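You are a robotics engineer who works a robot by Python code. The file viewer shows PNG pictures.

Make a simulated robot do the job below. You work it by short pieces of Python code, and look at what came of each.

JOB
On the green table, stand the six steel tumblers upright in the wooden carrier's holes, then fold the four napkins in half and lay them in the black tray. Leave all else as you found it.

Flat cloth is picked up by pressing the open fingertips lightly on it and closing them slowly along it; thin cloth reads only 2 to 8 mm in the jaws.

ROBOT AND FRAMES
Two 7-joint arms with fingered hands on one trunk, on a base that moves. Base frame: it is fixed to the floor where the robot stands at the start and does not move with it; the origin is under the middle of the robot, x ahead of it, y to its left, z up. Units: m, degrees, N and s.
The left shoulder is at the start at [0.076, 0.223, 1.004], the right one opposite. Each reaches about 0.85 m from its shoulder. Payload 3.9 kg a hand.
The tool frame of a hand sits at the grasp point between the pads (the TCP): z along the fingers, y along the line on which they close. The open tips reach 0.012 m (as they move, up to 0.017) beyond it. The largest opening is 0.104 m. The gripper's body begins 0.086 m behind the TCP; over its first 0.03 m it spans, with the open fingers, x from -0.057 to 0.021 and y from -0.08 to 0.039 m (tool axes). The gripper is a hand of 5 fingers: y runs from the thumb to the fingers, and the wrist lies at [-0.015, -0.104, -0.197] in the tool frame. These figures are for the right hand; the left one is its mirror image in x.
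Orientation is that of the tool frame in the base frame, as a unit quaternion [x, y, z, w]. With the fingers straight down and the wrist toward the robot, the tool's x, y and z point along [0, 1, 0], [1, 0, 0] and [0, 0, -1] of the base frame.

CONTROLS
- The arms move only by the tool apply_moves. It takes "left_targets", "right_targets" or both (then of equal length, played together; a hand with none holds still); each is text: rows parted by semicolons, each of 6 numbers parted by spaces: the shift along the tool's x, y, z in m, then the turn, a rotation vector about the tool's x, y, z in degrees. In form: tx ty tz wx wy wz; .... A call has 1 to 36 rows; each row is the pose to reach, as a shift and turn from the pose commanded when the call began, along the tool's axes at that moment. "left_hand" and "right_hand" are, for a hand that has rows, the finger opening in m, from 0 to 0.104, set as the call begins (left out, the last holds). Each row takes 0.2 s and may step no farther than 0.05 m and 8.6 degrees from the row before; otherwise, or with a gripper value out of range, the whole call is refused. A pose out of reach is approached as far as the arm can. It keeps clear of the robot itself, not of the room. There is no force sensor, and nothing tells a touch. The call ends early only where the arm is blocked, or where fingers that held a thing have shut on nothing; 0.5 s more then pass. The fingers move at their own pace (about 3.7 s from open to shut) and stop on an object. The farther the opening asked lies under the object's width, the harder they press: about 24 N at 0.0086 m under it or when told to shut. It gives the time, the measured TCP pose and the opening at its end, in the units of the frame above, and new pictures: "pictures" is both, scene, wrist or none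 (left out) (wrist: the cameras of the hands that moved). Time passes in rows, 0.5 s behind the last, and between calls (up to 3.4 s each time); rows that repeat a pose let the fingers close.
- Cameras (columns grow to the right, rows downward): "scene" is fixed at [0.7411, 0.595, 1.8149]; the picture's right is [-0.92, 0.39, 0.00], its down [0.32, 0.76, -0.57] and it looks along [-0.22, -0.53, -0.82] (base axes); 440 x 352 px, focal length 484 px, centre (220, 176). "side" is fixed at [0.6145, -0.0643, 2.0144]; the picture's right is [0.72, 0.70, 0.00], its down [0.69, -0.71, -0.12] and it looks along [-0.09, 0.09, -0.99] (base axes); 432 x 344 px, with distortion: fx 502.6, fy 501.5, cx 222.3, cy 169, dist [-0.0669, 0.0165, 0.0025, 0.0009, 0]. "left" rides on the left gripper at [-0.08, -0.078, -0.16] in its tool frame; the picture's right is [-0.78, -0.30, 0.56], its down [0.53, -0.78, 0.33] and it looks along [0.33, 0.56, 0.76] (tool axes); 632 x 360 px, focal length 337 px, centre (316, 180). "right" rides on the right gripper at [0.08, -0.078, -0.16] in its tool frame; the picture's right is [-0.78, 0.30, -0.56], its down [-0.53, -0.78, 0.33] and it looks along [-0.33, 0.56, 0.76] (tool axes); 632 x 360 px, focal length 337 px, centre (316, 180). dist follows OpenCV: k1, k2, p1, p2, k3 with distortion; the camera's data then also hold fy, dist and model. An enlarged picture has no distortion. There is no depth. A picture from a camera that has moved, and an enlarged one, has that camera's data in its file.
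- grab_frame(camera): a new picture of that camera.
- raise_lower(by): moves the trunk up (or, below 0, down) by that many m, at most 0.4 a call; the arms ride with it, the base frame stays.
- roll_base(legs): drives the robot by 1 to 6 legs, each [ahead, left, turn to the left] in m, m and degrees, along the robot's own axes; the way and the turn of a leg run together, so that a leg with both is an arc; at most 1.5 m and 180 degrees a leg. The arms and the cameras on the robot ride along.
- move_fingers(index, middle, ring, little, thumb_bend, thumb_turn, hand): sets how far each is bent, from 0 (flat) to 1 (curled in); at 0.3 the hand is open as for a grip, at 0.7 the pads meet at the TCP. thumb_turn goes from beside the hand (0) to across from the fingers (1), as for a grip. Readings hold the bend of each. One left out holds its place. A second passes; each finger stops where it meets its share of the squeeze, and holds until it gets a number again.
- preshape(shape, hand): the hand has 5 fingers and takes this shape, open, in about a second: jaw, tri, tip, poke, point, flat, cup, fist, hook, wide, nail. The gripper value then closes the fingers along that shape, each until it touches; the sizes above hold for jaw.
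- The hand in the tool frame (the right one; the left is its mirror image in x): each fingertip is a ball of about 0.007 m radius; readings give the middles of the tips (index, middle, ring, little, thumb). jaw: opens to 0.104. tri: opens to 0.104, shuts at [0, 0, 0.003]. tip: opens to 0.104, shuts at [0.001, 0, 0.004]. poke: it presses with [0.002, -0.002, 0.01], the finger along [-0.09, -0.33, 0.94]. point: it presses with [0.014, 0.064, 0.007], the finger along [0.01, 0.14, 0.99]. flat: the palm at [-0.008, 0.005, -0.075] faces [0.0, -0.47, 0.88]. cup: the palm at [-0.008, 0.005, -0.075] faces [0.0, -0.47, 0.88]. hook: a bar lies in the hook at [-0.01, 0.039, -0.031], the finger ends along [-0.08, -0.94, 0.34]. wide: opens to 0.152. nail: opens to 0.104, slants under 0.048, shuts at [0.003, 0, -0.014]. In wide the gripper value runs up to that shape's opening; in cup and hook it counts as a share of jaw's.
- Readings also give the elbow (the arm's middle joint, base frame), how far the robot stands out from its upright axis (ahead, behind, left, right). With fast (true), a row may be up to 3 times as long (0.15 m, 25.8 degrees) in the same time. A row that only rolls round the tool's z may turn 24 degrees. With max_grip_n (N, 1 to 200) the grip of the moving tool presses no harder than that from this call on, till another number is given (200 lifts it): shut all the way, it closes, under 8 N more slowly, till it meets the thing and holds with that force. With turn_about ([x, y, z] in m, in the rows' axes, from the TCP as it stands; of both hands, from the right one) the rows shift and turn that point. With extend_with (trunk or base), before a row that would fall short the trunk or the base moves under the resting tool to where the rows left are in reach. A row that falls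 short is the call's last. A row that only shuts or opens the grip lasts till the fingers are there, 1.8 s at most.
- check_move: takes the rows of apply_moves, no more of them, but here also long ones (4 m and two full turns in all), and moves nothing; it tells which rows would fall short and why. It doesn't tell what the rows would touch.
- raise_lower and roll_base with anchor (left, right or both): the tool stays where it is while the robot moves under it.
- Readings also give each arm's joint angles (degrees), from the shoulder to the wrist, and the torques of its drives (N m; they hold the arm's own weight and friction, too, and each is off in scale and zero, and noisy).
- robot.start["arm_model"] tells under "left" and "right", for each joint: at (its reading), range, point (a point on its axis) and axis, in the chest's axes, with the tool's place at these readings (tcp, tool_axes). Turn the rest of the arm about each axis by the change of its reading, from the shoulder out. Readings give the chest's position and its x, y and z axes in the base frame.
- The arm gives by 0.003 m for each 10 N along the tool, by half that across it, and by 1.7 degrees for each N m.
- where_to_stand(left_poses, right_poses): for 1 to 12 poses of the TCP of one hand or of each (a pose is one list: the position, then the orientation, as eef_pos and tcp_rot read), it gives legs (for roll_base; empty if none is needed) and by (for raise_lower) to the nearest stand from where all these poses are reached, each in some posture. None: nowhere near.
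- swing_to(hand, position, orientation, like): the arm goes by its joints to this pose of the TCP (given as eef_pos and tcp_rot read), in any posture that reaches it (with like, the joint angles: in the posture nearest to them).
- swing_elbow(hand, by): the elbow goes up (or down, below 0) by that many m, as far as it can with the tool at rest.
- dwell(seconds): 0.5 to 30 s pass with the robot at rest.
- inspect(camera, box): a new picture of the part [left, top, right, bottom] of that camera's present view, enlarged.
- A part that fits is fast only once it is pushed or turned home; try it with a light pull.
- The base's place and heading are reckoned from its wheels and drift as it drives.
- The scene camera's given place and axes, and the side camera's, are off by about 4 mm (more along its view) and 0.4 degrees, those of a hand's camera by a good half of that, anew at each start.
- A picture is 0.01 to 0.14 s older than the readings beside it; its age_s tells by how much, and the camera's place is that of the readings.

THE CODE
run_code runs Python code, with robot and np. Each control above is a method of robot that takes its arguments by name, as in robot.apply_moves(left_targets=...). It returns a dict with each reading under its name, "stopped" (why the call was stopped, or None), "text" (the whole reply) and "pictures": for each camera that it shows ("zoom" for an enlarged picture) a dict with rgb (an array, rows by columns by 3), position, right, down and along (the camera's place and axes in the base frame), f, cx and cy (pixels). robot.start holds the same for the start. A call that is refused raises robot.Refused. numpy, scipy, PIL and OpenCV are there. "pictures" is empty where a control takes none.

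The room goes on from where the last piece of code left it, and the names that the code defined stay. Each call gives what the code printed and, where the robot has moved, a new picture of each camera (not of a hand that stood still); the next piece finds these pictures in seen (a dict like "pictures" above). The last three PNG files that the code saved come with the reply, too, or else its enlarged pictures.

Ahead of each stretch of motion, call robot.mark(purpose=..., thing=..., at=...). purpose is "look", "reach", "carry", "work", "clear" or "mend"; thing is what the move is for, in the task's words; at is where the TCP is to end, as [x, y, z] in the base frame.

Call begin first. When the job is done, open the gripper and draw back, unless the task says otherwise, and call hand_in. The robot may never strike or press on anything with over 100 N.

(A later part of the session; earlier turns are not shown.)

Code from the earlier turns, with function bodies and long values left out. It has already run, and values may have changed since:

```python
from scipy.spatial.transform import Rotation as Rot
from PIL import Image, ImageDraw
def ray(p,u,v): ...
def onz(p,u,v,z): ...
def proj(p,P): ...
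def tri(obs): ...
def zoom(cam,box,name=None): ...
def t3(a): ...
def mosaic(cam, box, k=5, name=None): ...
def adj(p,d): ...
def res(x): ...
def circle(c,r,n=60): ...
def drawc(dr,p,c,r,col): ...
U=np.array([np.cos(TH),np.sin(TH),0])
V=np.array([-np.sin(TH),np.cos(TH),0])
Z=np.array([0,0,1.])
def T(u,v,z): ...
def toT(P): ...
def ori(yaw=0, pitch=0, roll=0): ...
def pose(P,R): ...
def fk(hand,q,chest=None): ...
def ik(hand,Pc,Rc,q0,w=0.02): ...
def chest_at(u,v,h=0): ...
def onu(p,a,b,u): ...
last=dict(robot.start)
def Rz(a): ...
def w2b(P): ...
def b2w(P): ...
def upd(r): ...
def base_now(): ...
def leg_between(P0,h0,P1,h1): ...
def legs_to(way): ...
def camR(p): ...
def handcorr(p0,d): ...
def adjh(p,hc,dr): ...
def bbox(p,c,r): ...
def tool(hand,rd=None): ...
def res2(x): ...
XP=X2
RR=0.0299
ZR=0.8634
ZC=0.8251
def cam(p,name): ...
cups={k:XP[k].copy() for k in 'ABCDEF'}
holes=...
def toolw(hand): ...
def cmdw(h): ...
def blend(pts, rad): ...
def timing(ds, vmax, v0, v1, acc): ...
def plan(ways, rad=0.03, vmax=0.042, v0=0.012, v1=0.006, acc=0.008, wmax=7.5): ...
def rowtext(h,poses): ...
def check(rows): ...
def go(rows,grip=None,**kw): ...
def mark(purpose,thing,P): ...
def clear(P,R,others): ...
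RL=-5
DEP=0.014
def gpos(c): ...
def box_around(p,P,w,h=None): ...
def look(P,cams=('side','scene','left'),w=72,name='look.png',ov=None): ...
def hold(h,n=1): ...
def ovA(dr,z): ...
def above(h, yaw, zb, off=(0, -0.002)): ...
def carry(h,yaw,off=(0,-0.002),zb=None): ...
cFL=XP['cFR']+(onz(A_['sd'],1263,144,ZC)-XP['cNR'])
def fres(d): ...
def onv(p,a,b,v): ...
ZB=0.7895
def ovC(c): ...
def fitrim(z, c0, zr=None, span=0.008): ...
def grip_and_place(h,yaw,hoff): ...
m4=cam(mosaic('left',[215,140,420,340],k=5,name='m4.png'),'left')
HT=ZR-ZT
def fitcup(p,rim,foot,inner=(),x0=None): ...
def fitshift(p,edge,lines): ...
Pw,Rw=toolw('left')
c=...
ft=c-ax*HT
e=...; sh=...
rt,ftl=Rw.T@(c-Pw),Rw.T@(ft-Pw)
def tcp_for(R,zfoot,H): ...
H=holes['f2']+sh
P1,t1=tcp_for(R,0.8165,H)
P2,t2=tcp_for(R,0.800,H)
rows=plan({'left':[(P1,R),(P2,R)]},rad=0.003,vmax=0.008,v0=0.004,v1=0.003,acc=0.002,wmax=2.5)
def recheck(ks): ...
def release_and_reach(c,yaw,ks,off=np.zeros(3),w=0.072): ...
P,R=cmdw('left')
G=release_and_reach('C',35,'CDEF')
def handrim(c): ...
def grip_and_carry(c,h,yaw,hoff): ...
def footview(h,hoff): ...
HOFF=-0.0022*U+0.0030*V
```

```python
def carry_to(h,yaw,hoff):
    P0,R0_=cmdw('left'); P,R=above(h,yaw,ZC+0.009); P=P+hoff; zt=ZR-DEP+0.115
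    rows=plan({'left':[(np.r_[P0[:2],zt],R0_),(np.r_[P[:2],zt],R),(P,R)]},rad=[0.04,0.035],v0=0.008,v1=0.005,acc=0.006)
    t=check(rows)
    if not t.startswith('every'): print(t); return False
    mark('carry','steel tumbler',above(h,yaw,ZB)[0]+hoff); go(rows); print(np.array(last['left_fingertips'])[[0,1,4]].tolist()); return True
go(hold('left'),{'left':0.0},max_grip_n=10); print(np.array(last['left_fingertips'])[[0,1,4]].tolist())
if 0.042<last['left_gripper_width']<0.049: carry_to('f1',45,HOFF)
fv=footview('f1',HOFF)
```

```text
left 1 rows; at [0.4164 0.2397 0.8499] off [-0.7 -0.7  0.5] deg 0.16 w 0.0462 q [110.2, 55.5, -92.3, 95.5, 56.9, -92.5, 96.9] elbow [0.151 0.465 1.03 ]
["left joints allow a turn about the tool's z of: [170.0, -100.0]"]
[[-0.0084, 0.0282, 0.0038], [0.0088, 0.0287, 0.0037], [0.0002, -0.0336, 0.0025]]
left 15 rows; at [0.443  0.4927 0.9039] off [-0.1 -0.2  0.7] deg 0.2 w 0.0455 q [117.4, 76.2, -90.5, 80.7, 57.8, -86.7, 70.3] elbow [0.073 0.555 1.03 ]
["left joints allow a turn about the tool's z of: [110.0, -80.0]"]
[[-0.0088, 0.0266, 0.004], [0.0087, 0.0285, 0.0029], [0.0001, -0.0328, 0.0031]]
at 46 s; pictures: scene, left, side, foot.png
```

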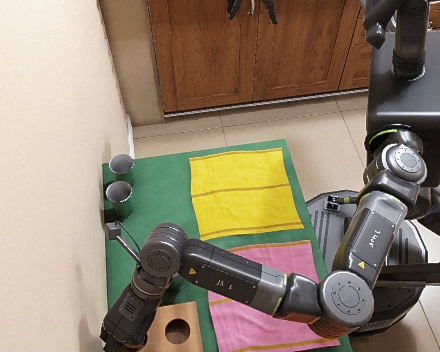

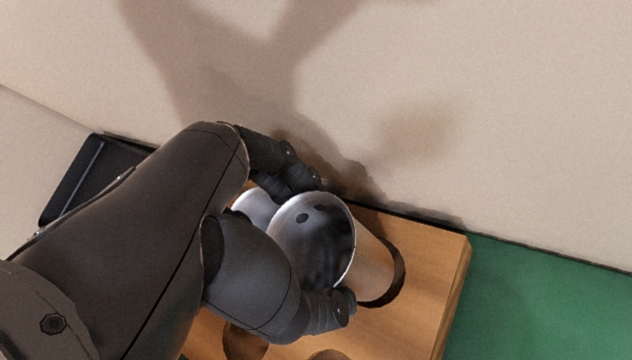

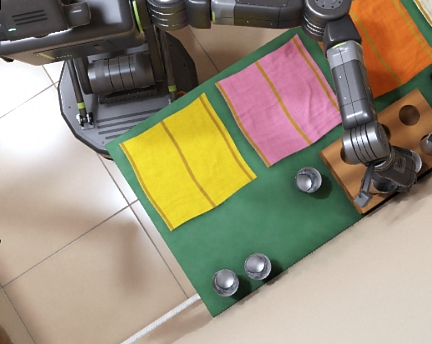

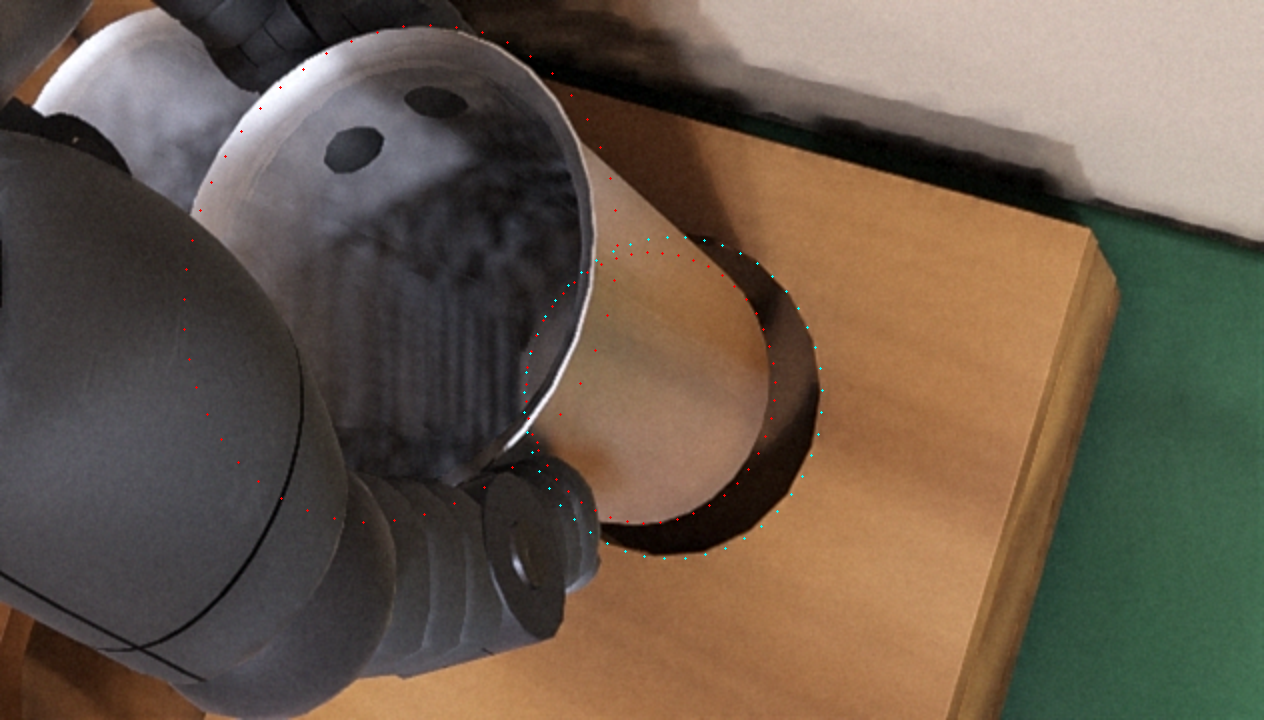

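```python
def lower(d=np.zeros(3)):
    P0,R=cmdw('left'); P=np.r_[(P0+d)[:2],ZB+HT-DEP]
    rows=plan({'left':[(np.r_[P[:2],P0[2]-0.006],R),(P,R)]},rad=0.003,v0=0.006,v1=0.004,acc=0.004)
    mark('carry','steel tumbler',P); go(rows); e=toolw('left')[0]-P
    return np.linalg.norm(e[:2])<0.002 and e[2]<0.0028
if lower():
    G=release_and_reach('F',52,'DEF',off=0.002*V,w=0.071)
    lk=look(G-0.02*Z,ov=ovC('F'))
    cc,n=handrim('F'); Pm,Rm=toolw('left'); print(Rm.T@(cc-Pm),n)
```

```text
left 5 rows; at [0.4425 0.4922 0.8595] off [-0.7 -0.5  0.9] deg 0.2 w 0.0455 q [112.0, 77.8, -91.6, 82.8, 57.1, -81.5, 74.4] elbow [0.068 0.56  1.019]
["left joints allow a turn about the tool's z of: [110.0, -80.0]"]
left 1 rows; at [0.4423 0.4923 0.8597] off [-0.8 -0.4  1.1] deg 0.2 w 0.0703 q [112.1, 77.8, -91.6, 82.8, 57.1, -81.5, 74.3] elbow [0.068 0.56  1.019]
["left joints allow a turn about the tool's z of: [110.0, -80.0]"]
D [-0.1  0. ] 58
E [0. 0.] 72
F [0.1 0. ] 54
left 17 rows; at [0.4502 0.1535 0.8508] off [-1.  -1.   1.4] deg 0.26 w 0.0703 q [108.8, 33.6, -91.6, 72.0, 57.6, -101.6, 109.6] elbow [0.193 0.346 1.032]
["left joints allow a turn about the tool's z of: [160.0, -50.0]"]
[-0.0016  0.0023 -0.0125] 33
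at 53 s; pictures: scene, left, side, look.png
```

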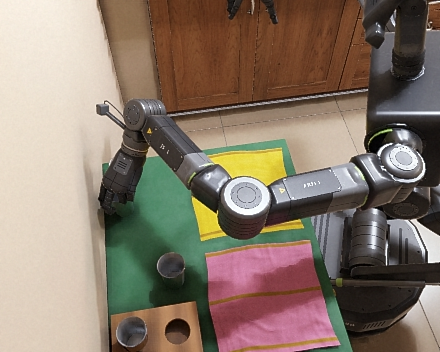

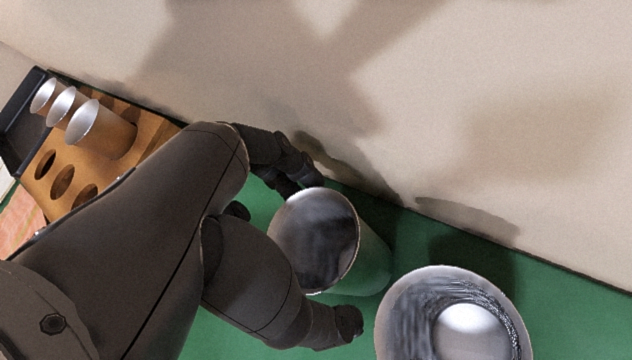

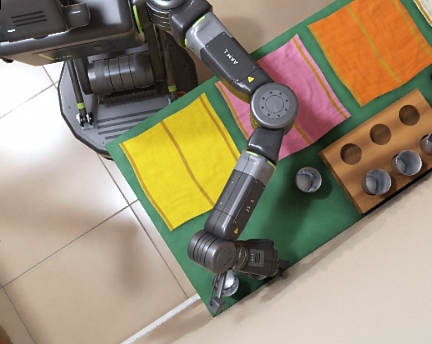

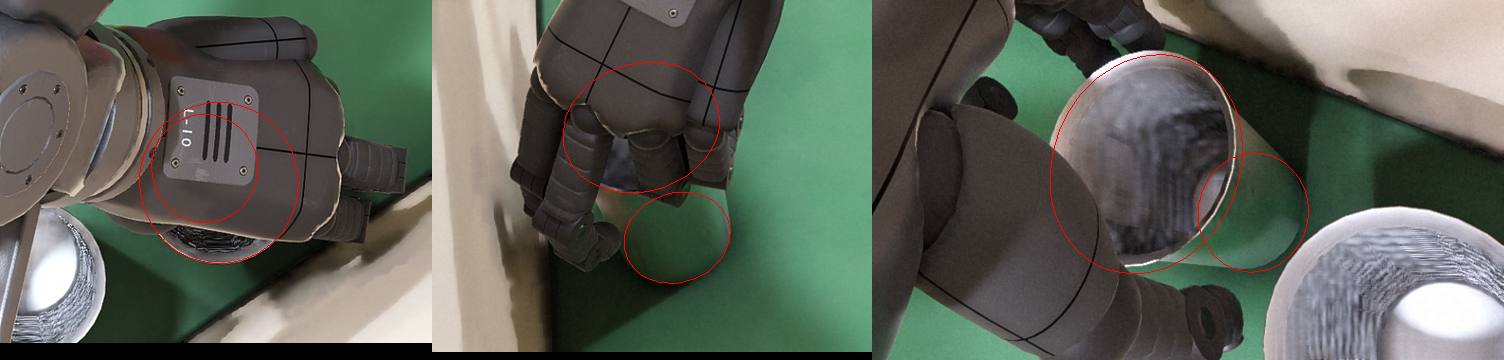

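```python
def grip():
    mark('reach','steel tumbler',cmdw('left')[0]); go(hold('left'),{'left':0.0},max_grip_n=10); print(np.array(last['left_fingertips'])[[0,1,4]].tolist())
    return 0.042<last['left_gripper_width']<0.049
mt3=cam(mosaic('left',[0,40,200,300],k=4,name='mt3.png'),'left')
if grip(): carry_to('n3',45,HOFF)
fv=footview('n3',HOFF)
```

```text
left 1 rows; at [0.4503 0.1544 0.8502] off [-0.7 -0.2  0.8] deg 0.26 w 0.0451 q [108.8, 33.7, -91.6, 72.1, 57.5, -101.5, 109.6] elbow [0.192 0.347 1.032]
["left joints allow a turn about the tool's z of: [160.0, -50.0]"]
[[-0.0092, 0.0289, 0.0033], [0.0087, 0.0293, 0.0041], [-0.0001, -0.0329, 0.0023]]
left 21 rows; at [0.3551 0.6676 0.9035] off [-0.4 -0.3  0.3] deg 0.19 w 0.0448 q [123.4, 97.3, -88.3, 79.6, 59.2, -81.8, 47.2] elbow [-0.027  0.61   0.996]
["left joints allow a turn about the tool's z of: [90.0, -90.0]"]
[[-0.0092, 0.0289, 0.0033], [0.0087, 0.0293, 0.0041], [0.0005, -0.0319, 0.0027]]
at 61 s; pictures: scene, left, side, mt3.png, foot.png
```

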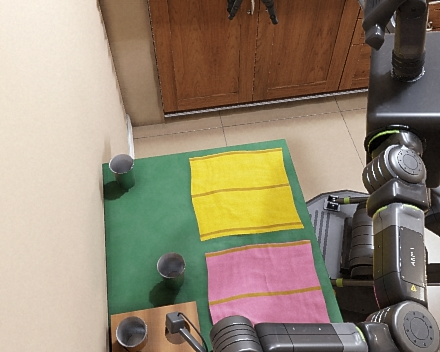

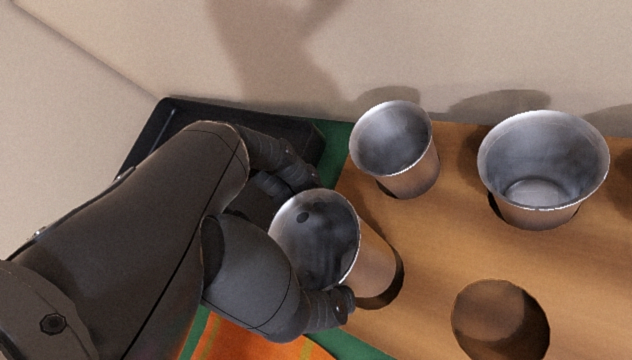

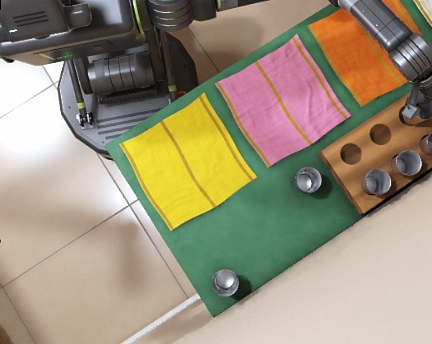

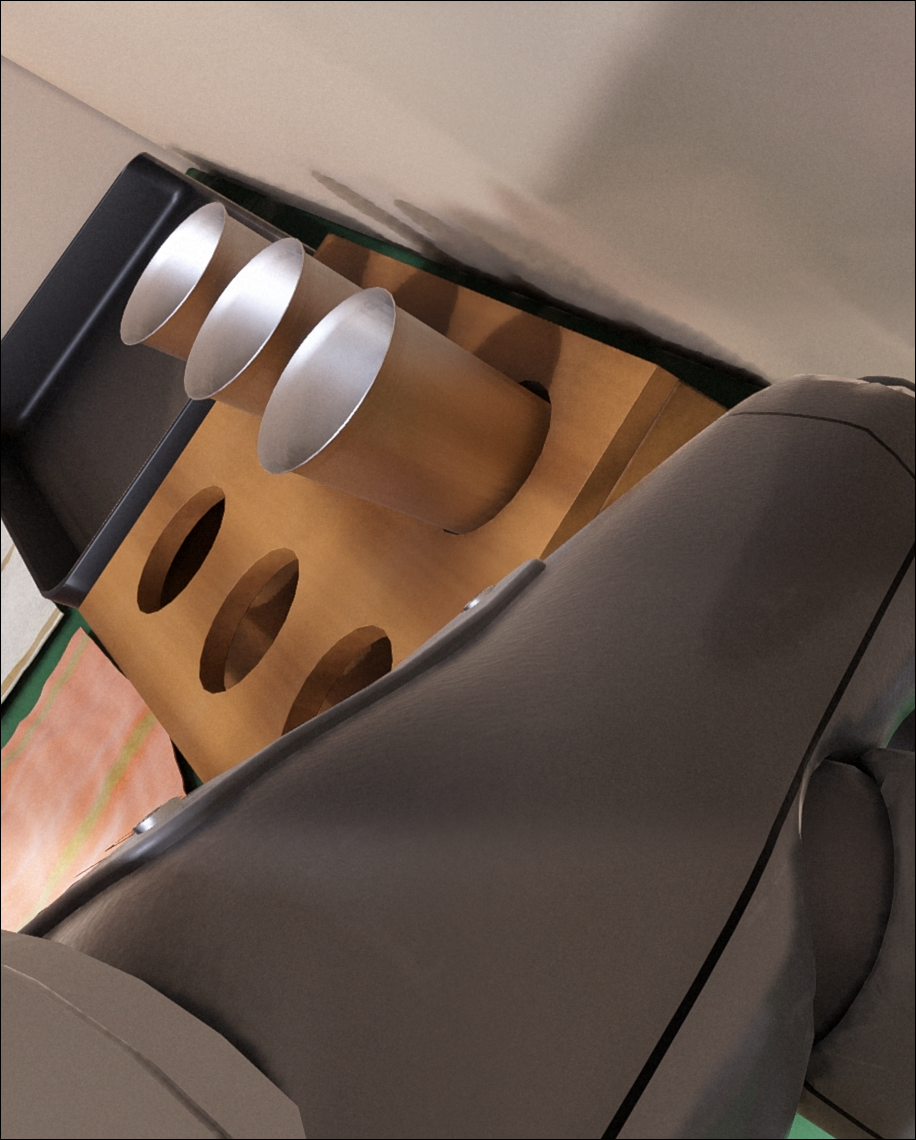

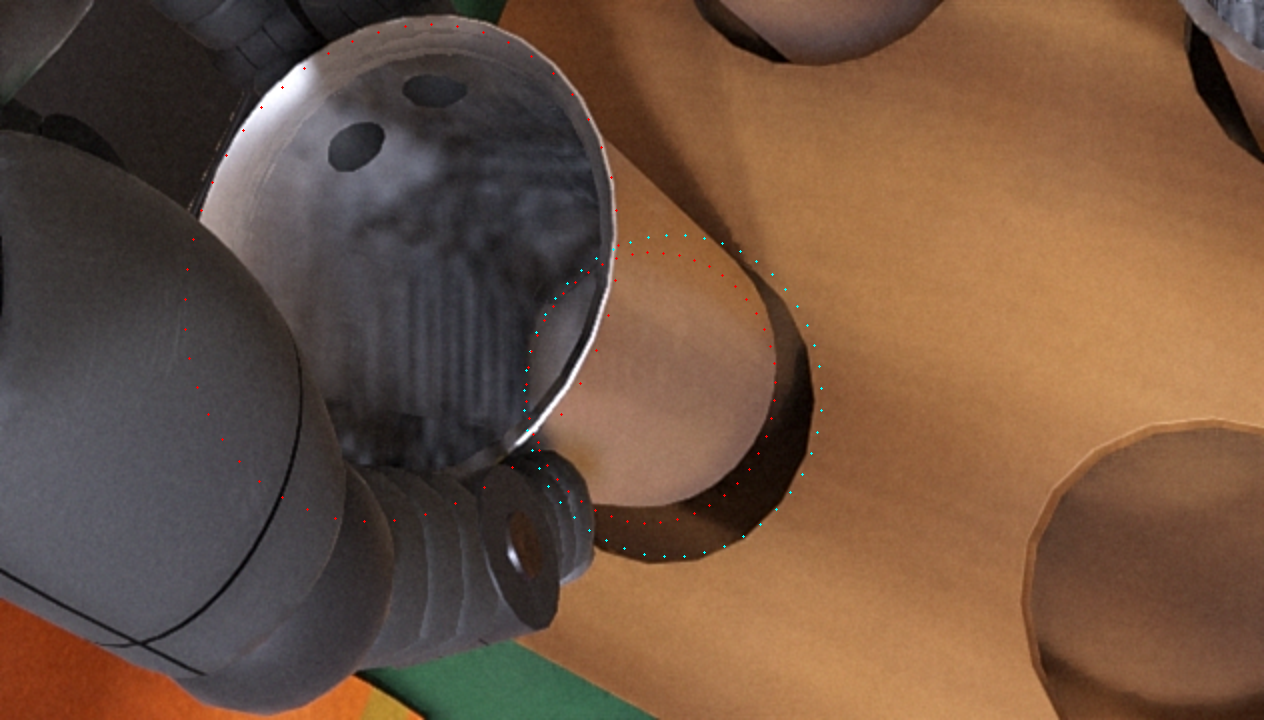

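```python
def corr(fv,dfoot,dhole):
    a=onz(fv,670+dhole[0],395+dhole[1],ZC)-onz(fv,670,395,ZC); b=onz(fv,645+dfoot[0],388+dfoot[1],ZC+.009)-onz(fv,645,388,ZC+.009)
    d=a-b; print('correction u,v mm',round(d@U*1000,1),round(d@V*1000,1)); return d
mt4=cam(mosaic('left',[0,0,400,360],k=3,name='mt4.png'),'left')
d=corr(fv,(2,-15),(-7,6))
if lower(0.85*d):
    G=release_and_reach('E',42,'DE',off=0.001*V,w=0.072)
    lk=look(G-0.02*Z,ov=ovC('E'))
    cc,n=handrim('E'); Pm,Rm=toolw('left'); print(Rm.T@(cc-Pm),n)
```

```text
correction u,v mm -3.7 0.3
left 5 rows; at [0.3525 0.667  0.86  ] off [-0.1 -1.2  1.4] deg 0.19 w 0.0448 q [119.4, 100.0, -92.6, 82.3, 60.2, -74.8, 51.3] elbow [-0.041  0.615  0.992]
["left joints allow a turn about the tool's z of: [90.0, -100.0]"]
left 1 rows; at [0.3521 0.6676 0.8593] off [-0.3 -0.6  0.7] deg 0.25 w 0.0724 q [119.4, 100.0, -92.6, 82.2, 60.2, -74.8, 51.2] elbow [-0.041  0.615  0.992]
["left joints allow a turn about the tool's z of: [90.0, -100.0]"]
D [0.  0.1] 51
E [ 0. -0.] 68
left 24 rows; at [0.4404 0.0727 0.8505] off [-1.2 -0.2  1.1] deg 0.22 w 0.0724 q [110.7, 24.5, -95.2, 68.0, 60.1, -96.9, 106.3] elbow [0.195 0.294 1.043]
["left joints allow a turn about the tool's z of: [150.0, -40.0]"]
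[-0.0019  0.0026 -0.0128] 38
at 69 s; pictures: scene, left, side, mt4.png, look.png
```

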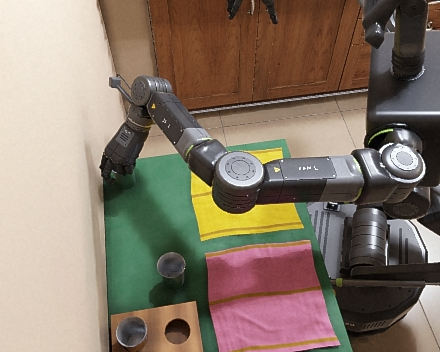

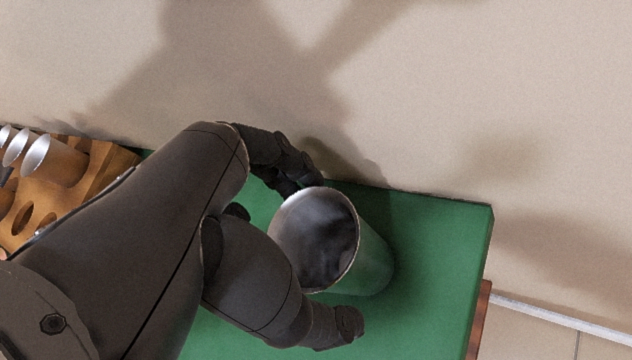

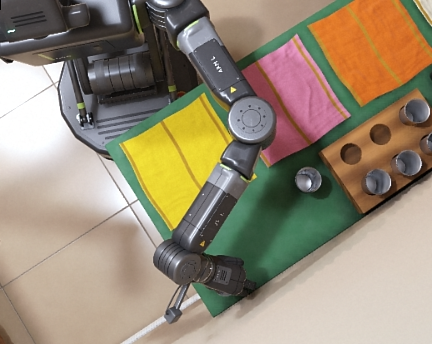

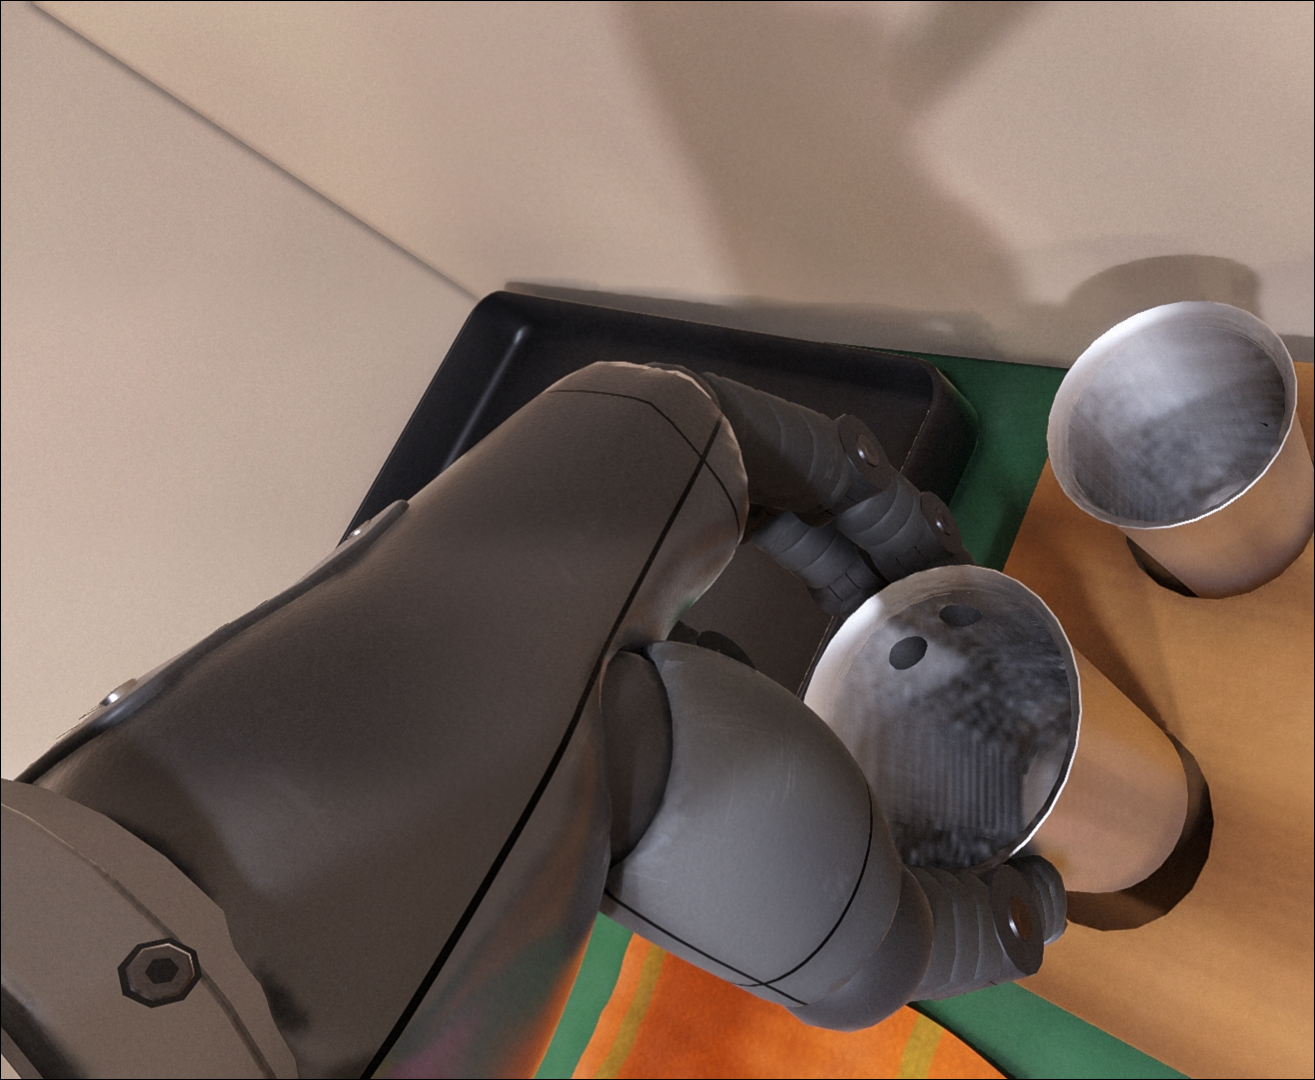

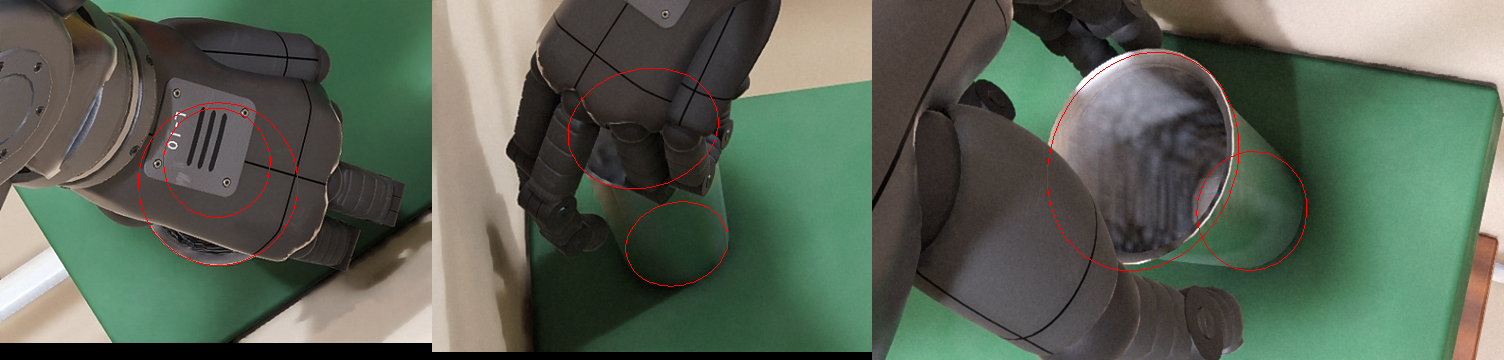

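```python
mt5=cam(mosaic('left',[400,180,632,360],k=3,name='mt5.png'),'left')
HOFF2=-0.0045*U+0.0022*V
if grip(): carry_to('n2',45,HOFF2)
fv=footview('n2',HOFF2)
```

```text
left 1 rows; at [0.4403 0.0727 0.8505] off [-1.3 -0.2  1.1] deg 0.22 w 0.0441 q [110.7, 24.5, -95.2, 68.0, 60.1, -96.9, 106.4] elbow [0.195 0.294 1.043]
["left joints allow a turn about the tool's z of: [150.0, -40.0]"]
[[-0.0088, 0.0285, 0.0038], [0.0087, 0.0278, 0.0038], [0.0001, -0.0329, 0.0026]]
left 21 rows; at [0.3529 0.5797 0.9037] off [-0.4  0.2  0.5] deg 0.23 w 0.0441 q [124.1, 95.7, -91.3, 94.0, 58.1, -88.3, 61.8] elbow [-0.019  0.608  1.   ]
["left joints allow a turn about the tool's z of: [130.0, -100.0]"]
[[-0.0088, 0.0285, 0.0038], [0.0087, 0.0278, 0.0038], [0.0001, -0.0329, 0.0026]]
at 77 s; pictures: scene, left, side, mt5.png, foot.png
```

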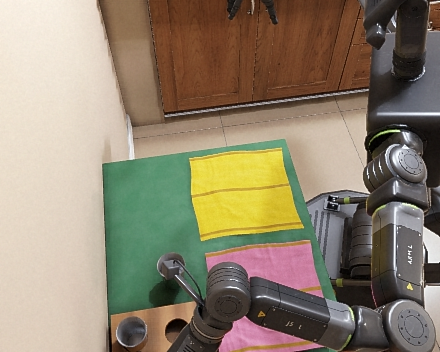

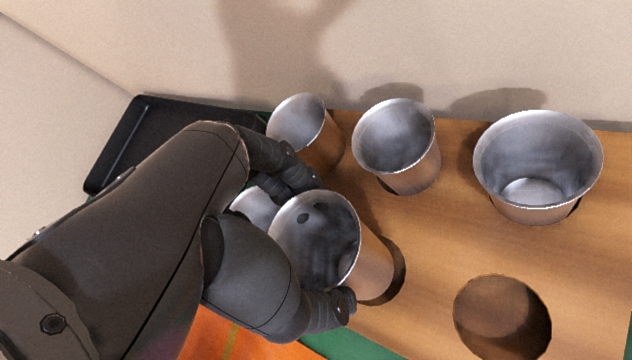

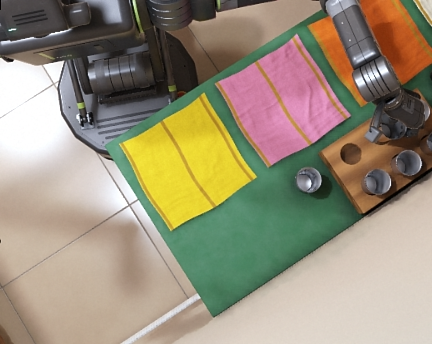

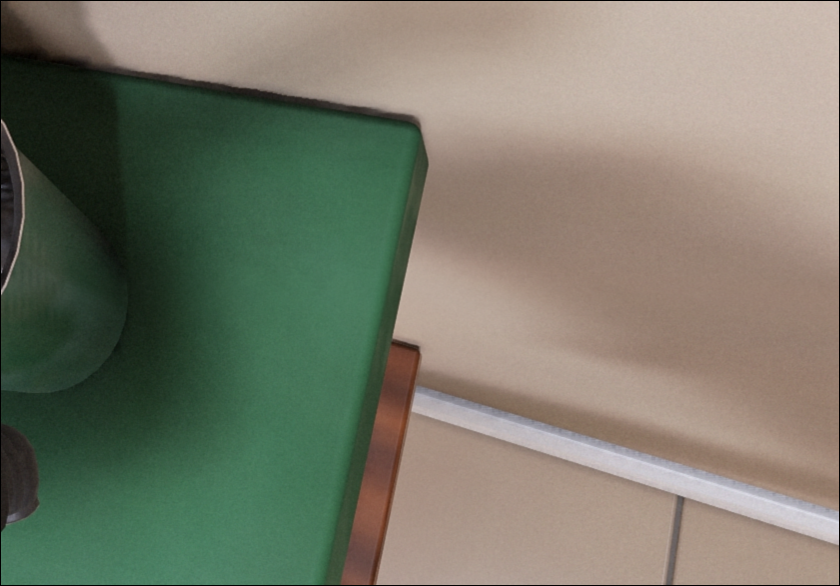

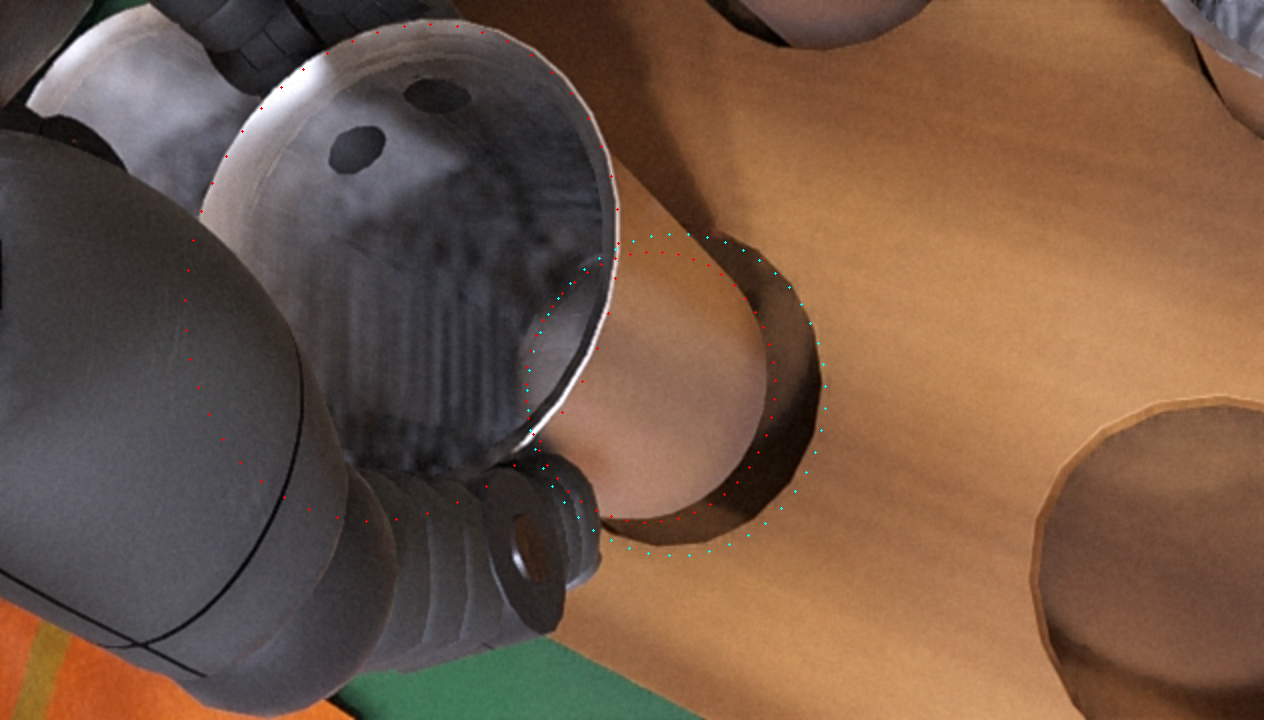

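```python
mt6=cam(mosaic('left',[0,0,330,360],k=3,name='mt6.png'),'left')
d=corr(fv,(-10,-2),(-2,-10))
if lower(0.85*d):
    G=release_and_reach('D',35,'D',off=0.002*V,w=0.072)
    lk=look(G-0.02*Z,ov=ovC('D'))
    cc,n=handrim('D'); Pm,Rm=toolw('left'); print(Rm.T@(cc-Pm),n)
```

```text
correction u,v mm 1.7 -0.8
left 5 rows; at [0.354  0.5784 0.8602] off [-0.8 -0.4  1.6] deg 0.26 w 0.0441 q [120.0, 97.5, -94.5, 95.8, 57.5, -81.9, 65.8] elbow [-0.028  0.61   0.995]
["left joints allow a turn about the tool's z of: [130.0, -110.0]"]
left 1 rows; at [0.3544 0.579  0.8586] off [-0.4  0.1  0. ] deg 0.26 w 0.0724 q [119.9, 97.5, -94.7, 95.7, 57.5, -81.7, 65.7] elbow [-0.028  0.61   0.995]
["left joints allow a turn about the tool's z of: [130.0, -110.0]"]
D [-0. -0.] 58
left 14 rows; at [0.3499 0.3608 0.8504] off [-1.2 -0.5  1. ] deg 0.39 w 0.0724 q [118.6, 79.3, -99.3, 113.4, 57.8, -90.3, 91.5] elbow [0.061 0.565 1.024]
["left joints allow a turn about the tool's z of: [230.0, -100.0]"]
[-0.0007  0.0004 -0.013 ] 31
at 83 s; pictures: scene, left, side, mt6.png, look.png
```

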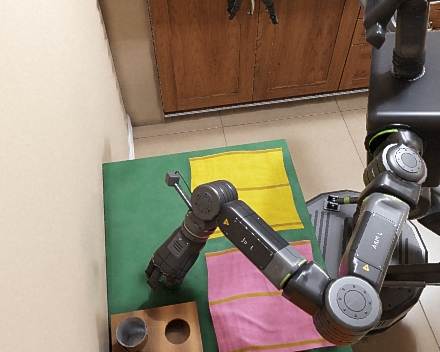

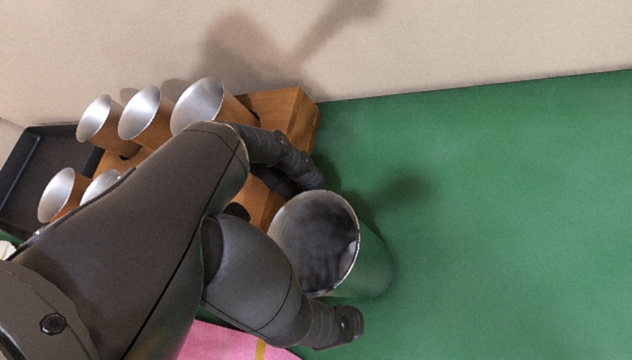

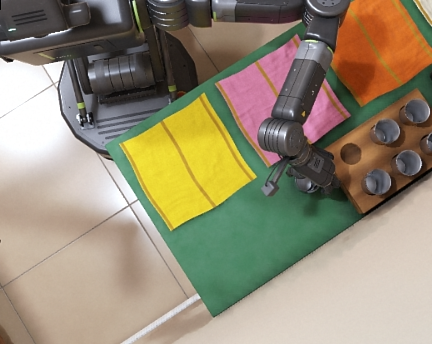

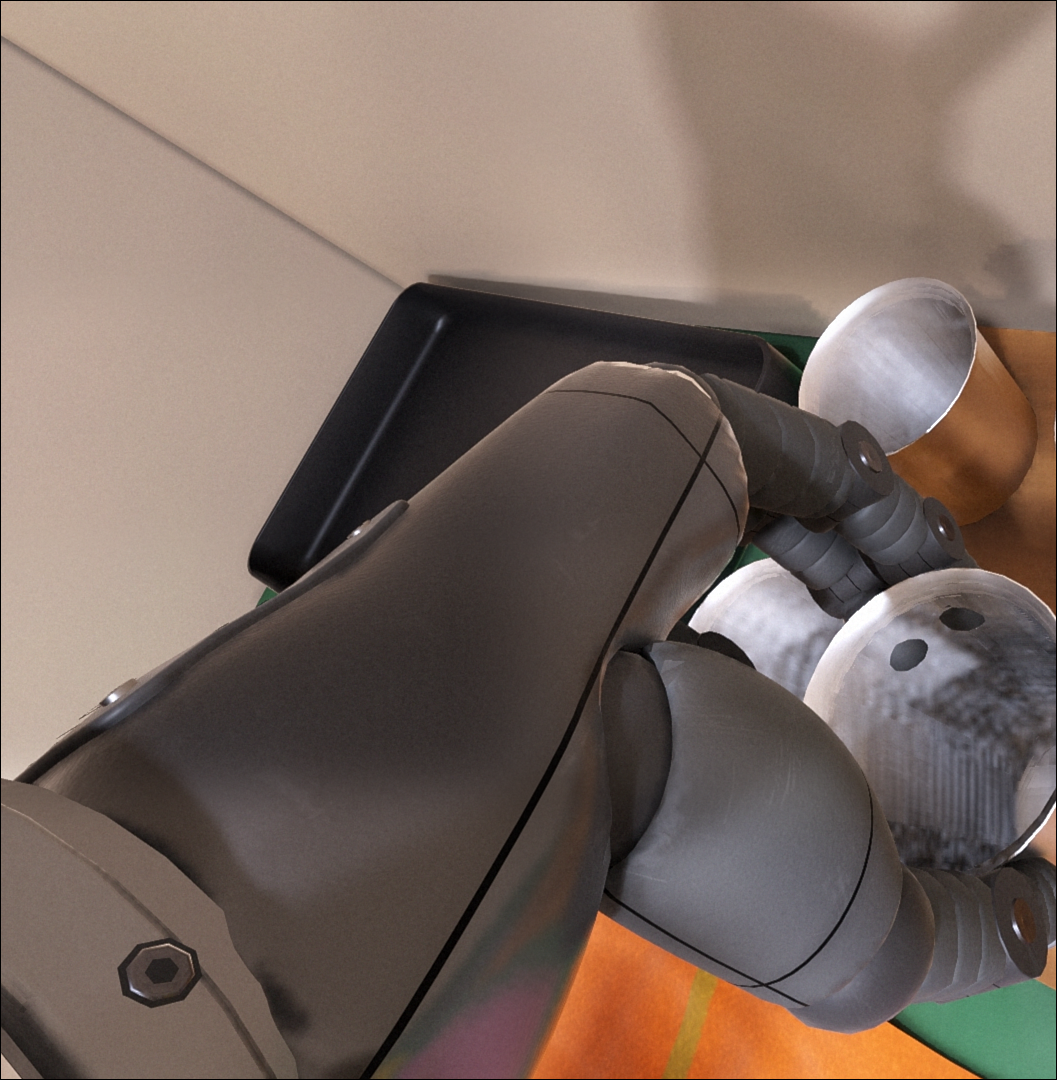

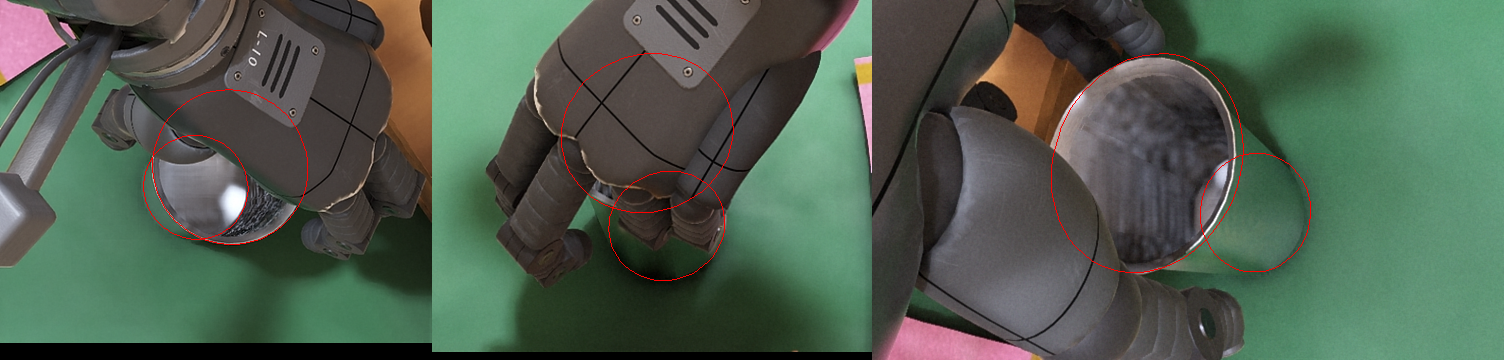

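```python
mt7=cam(mosaic('left',[0,90,160,290],k=5,name='mt7.png'),'left')
HOFF3=-0.0028*U+0.0022*V
if grip():
    P0,R0_=cmdw('left'); P,R=above('n1',45,ZC+0.009); P=P+HOFF3; zt=ZR-DEP+0.078
    rows=plan({'left':[(np.r_[P0[:2],zt],R0_),(np.r_[P[:2],zt],R),(P,R)]},rad=[0.04,0.03],v0=0.008,v1=0.005,acc=0.006)
    print(check(rows)); mark('carry','steel tumbler',above('n1',45,ZB)[0]+HOFF3); go(rows)
fv=footview('n1',HOFF3)
```

```text
left 1 rows; at [0.35   0.3607 0.8505] off [-1.1 -0.7  1.1] deg 0.39 w 0.0444 q [118.6, 79.3, -99.3, 113.4, 57.8, -90.3, 91.5] elbow [0.061 0.565 1.024]
["left joints allow a turn about the tool's z of: [230.0, -100.0]"]
[[-0.0083, 0.0272, 0.0035], [0.0095, 0.0269, 0.0039], [0.0, -0.0339, 0.0033]]
every row is in reach
left 10 rows; at [0.3551 0.4914 0.9042] off [ 0.1 -0.5  1. ] deg 0.17 w 0.0441 q [121.0, 89.4, -90.5, 103.0, 58.3, -94.3, 75.9] elbow [0.012 0.594 1.013]
["left joints allow a turn about the tool's z of: [160.0, -100.0]"]
at 87 s; pictures: scene, left, side, mt7.png, foot.png
```

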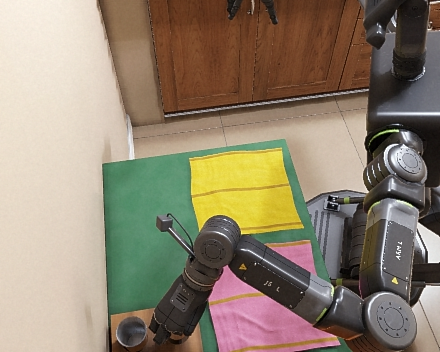

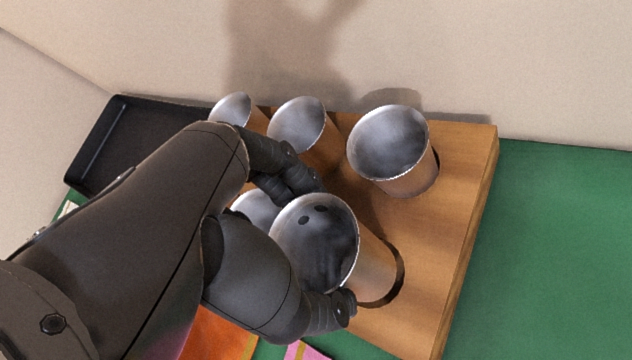

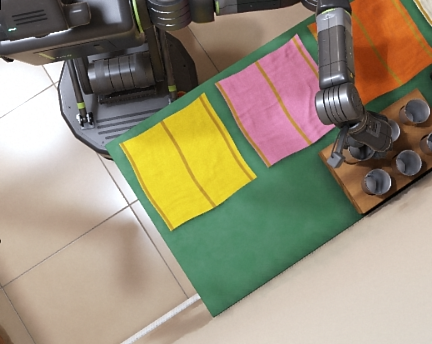

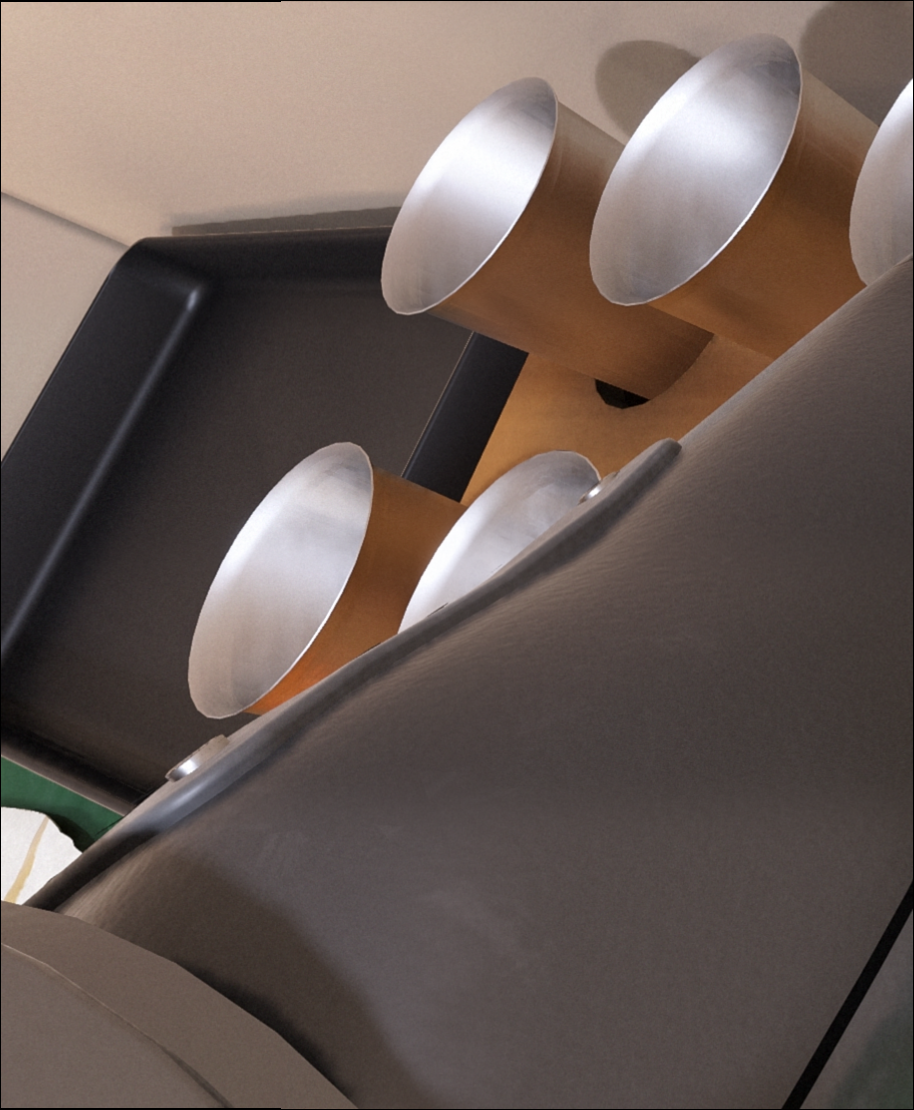

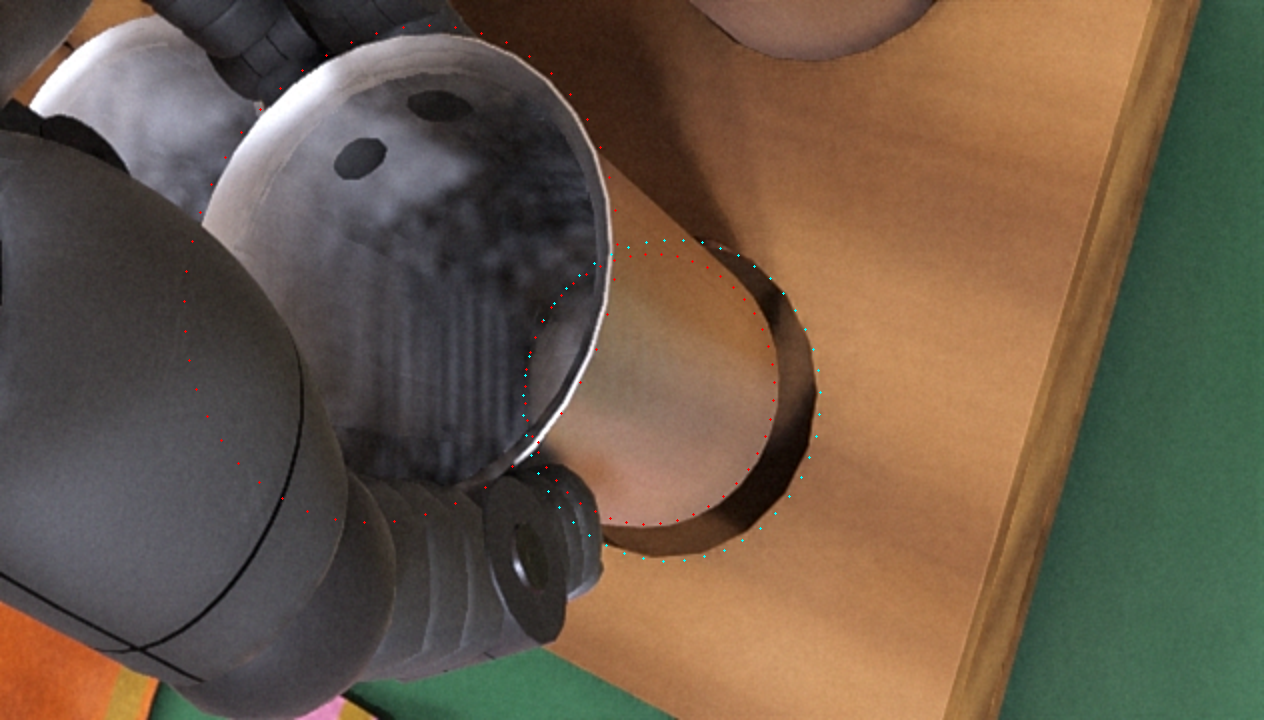

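```python
mt8=cam(mosaic('left',[0,10,260,280],k=4,name='mt8.png'),'left')
d=corr(fv,(4,4),(-4,-3))
if lower(0.85*d):
    mark('clear','steel tumbler',cmdw('left')[0]+0.05*Z); go(hold('left'),{'left':0.072})
```

```text
correction u,v mm 0.6 1.7
left 5 rows; at [0.3555 0.4925 0.8602] off [-0.1 -0.8  1.6] deg 0.19 w 0.0441 q [115.9, 91.2, -93.2, 104.7, 56.4, -87.8, 79.9] elbow [0.003 0.598 1.007]
["left joints allow a turn about the tool's z of: [170.0, -120.0]"]
left 1 rows; at [0.3551 0.4928 0.8598] off [-0.4 -0.5  1.2] deg 0.17 w 0.0714 q [115.9, 91.3, -93.2, 104.7, 56.5, -87.8, 79.8] elbow [0.003 0.599 1.007]
["left joints allow a turn about the tool's z of: [170.0, -120.0]"]
at 90 s; pictures: scene, left, side, mt8.png
```

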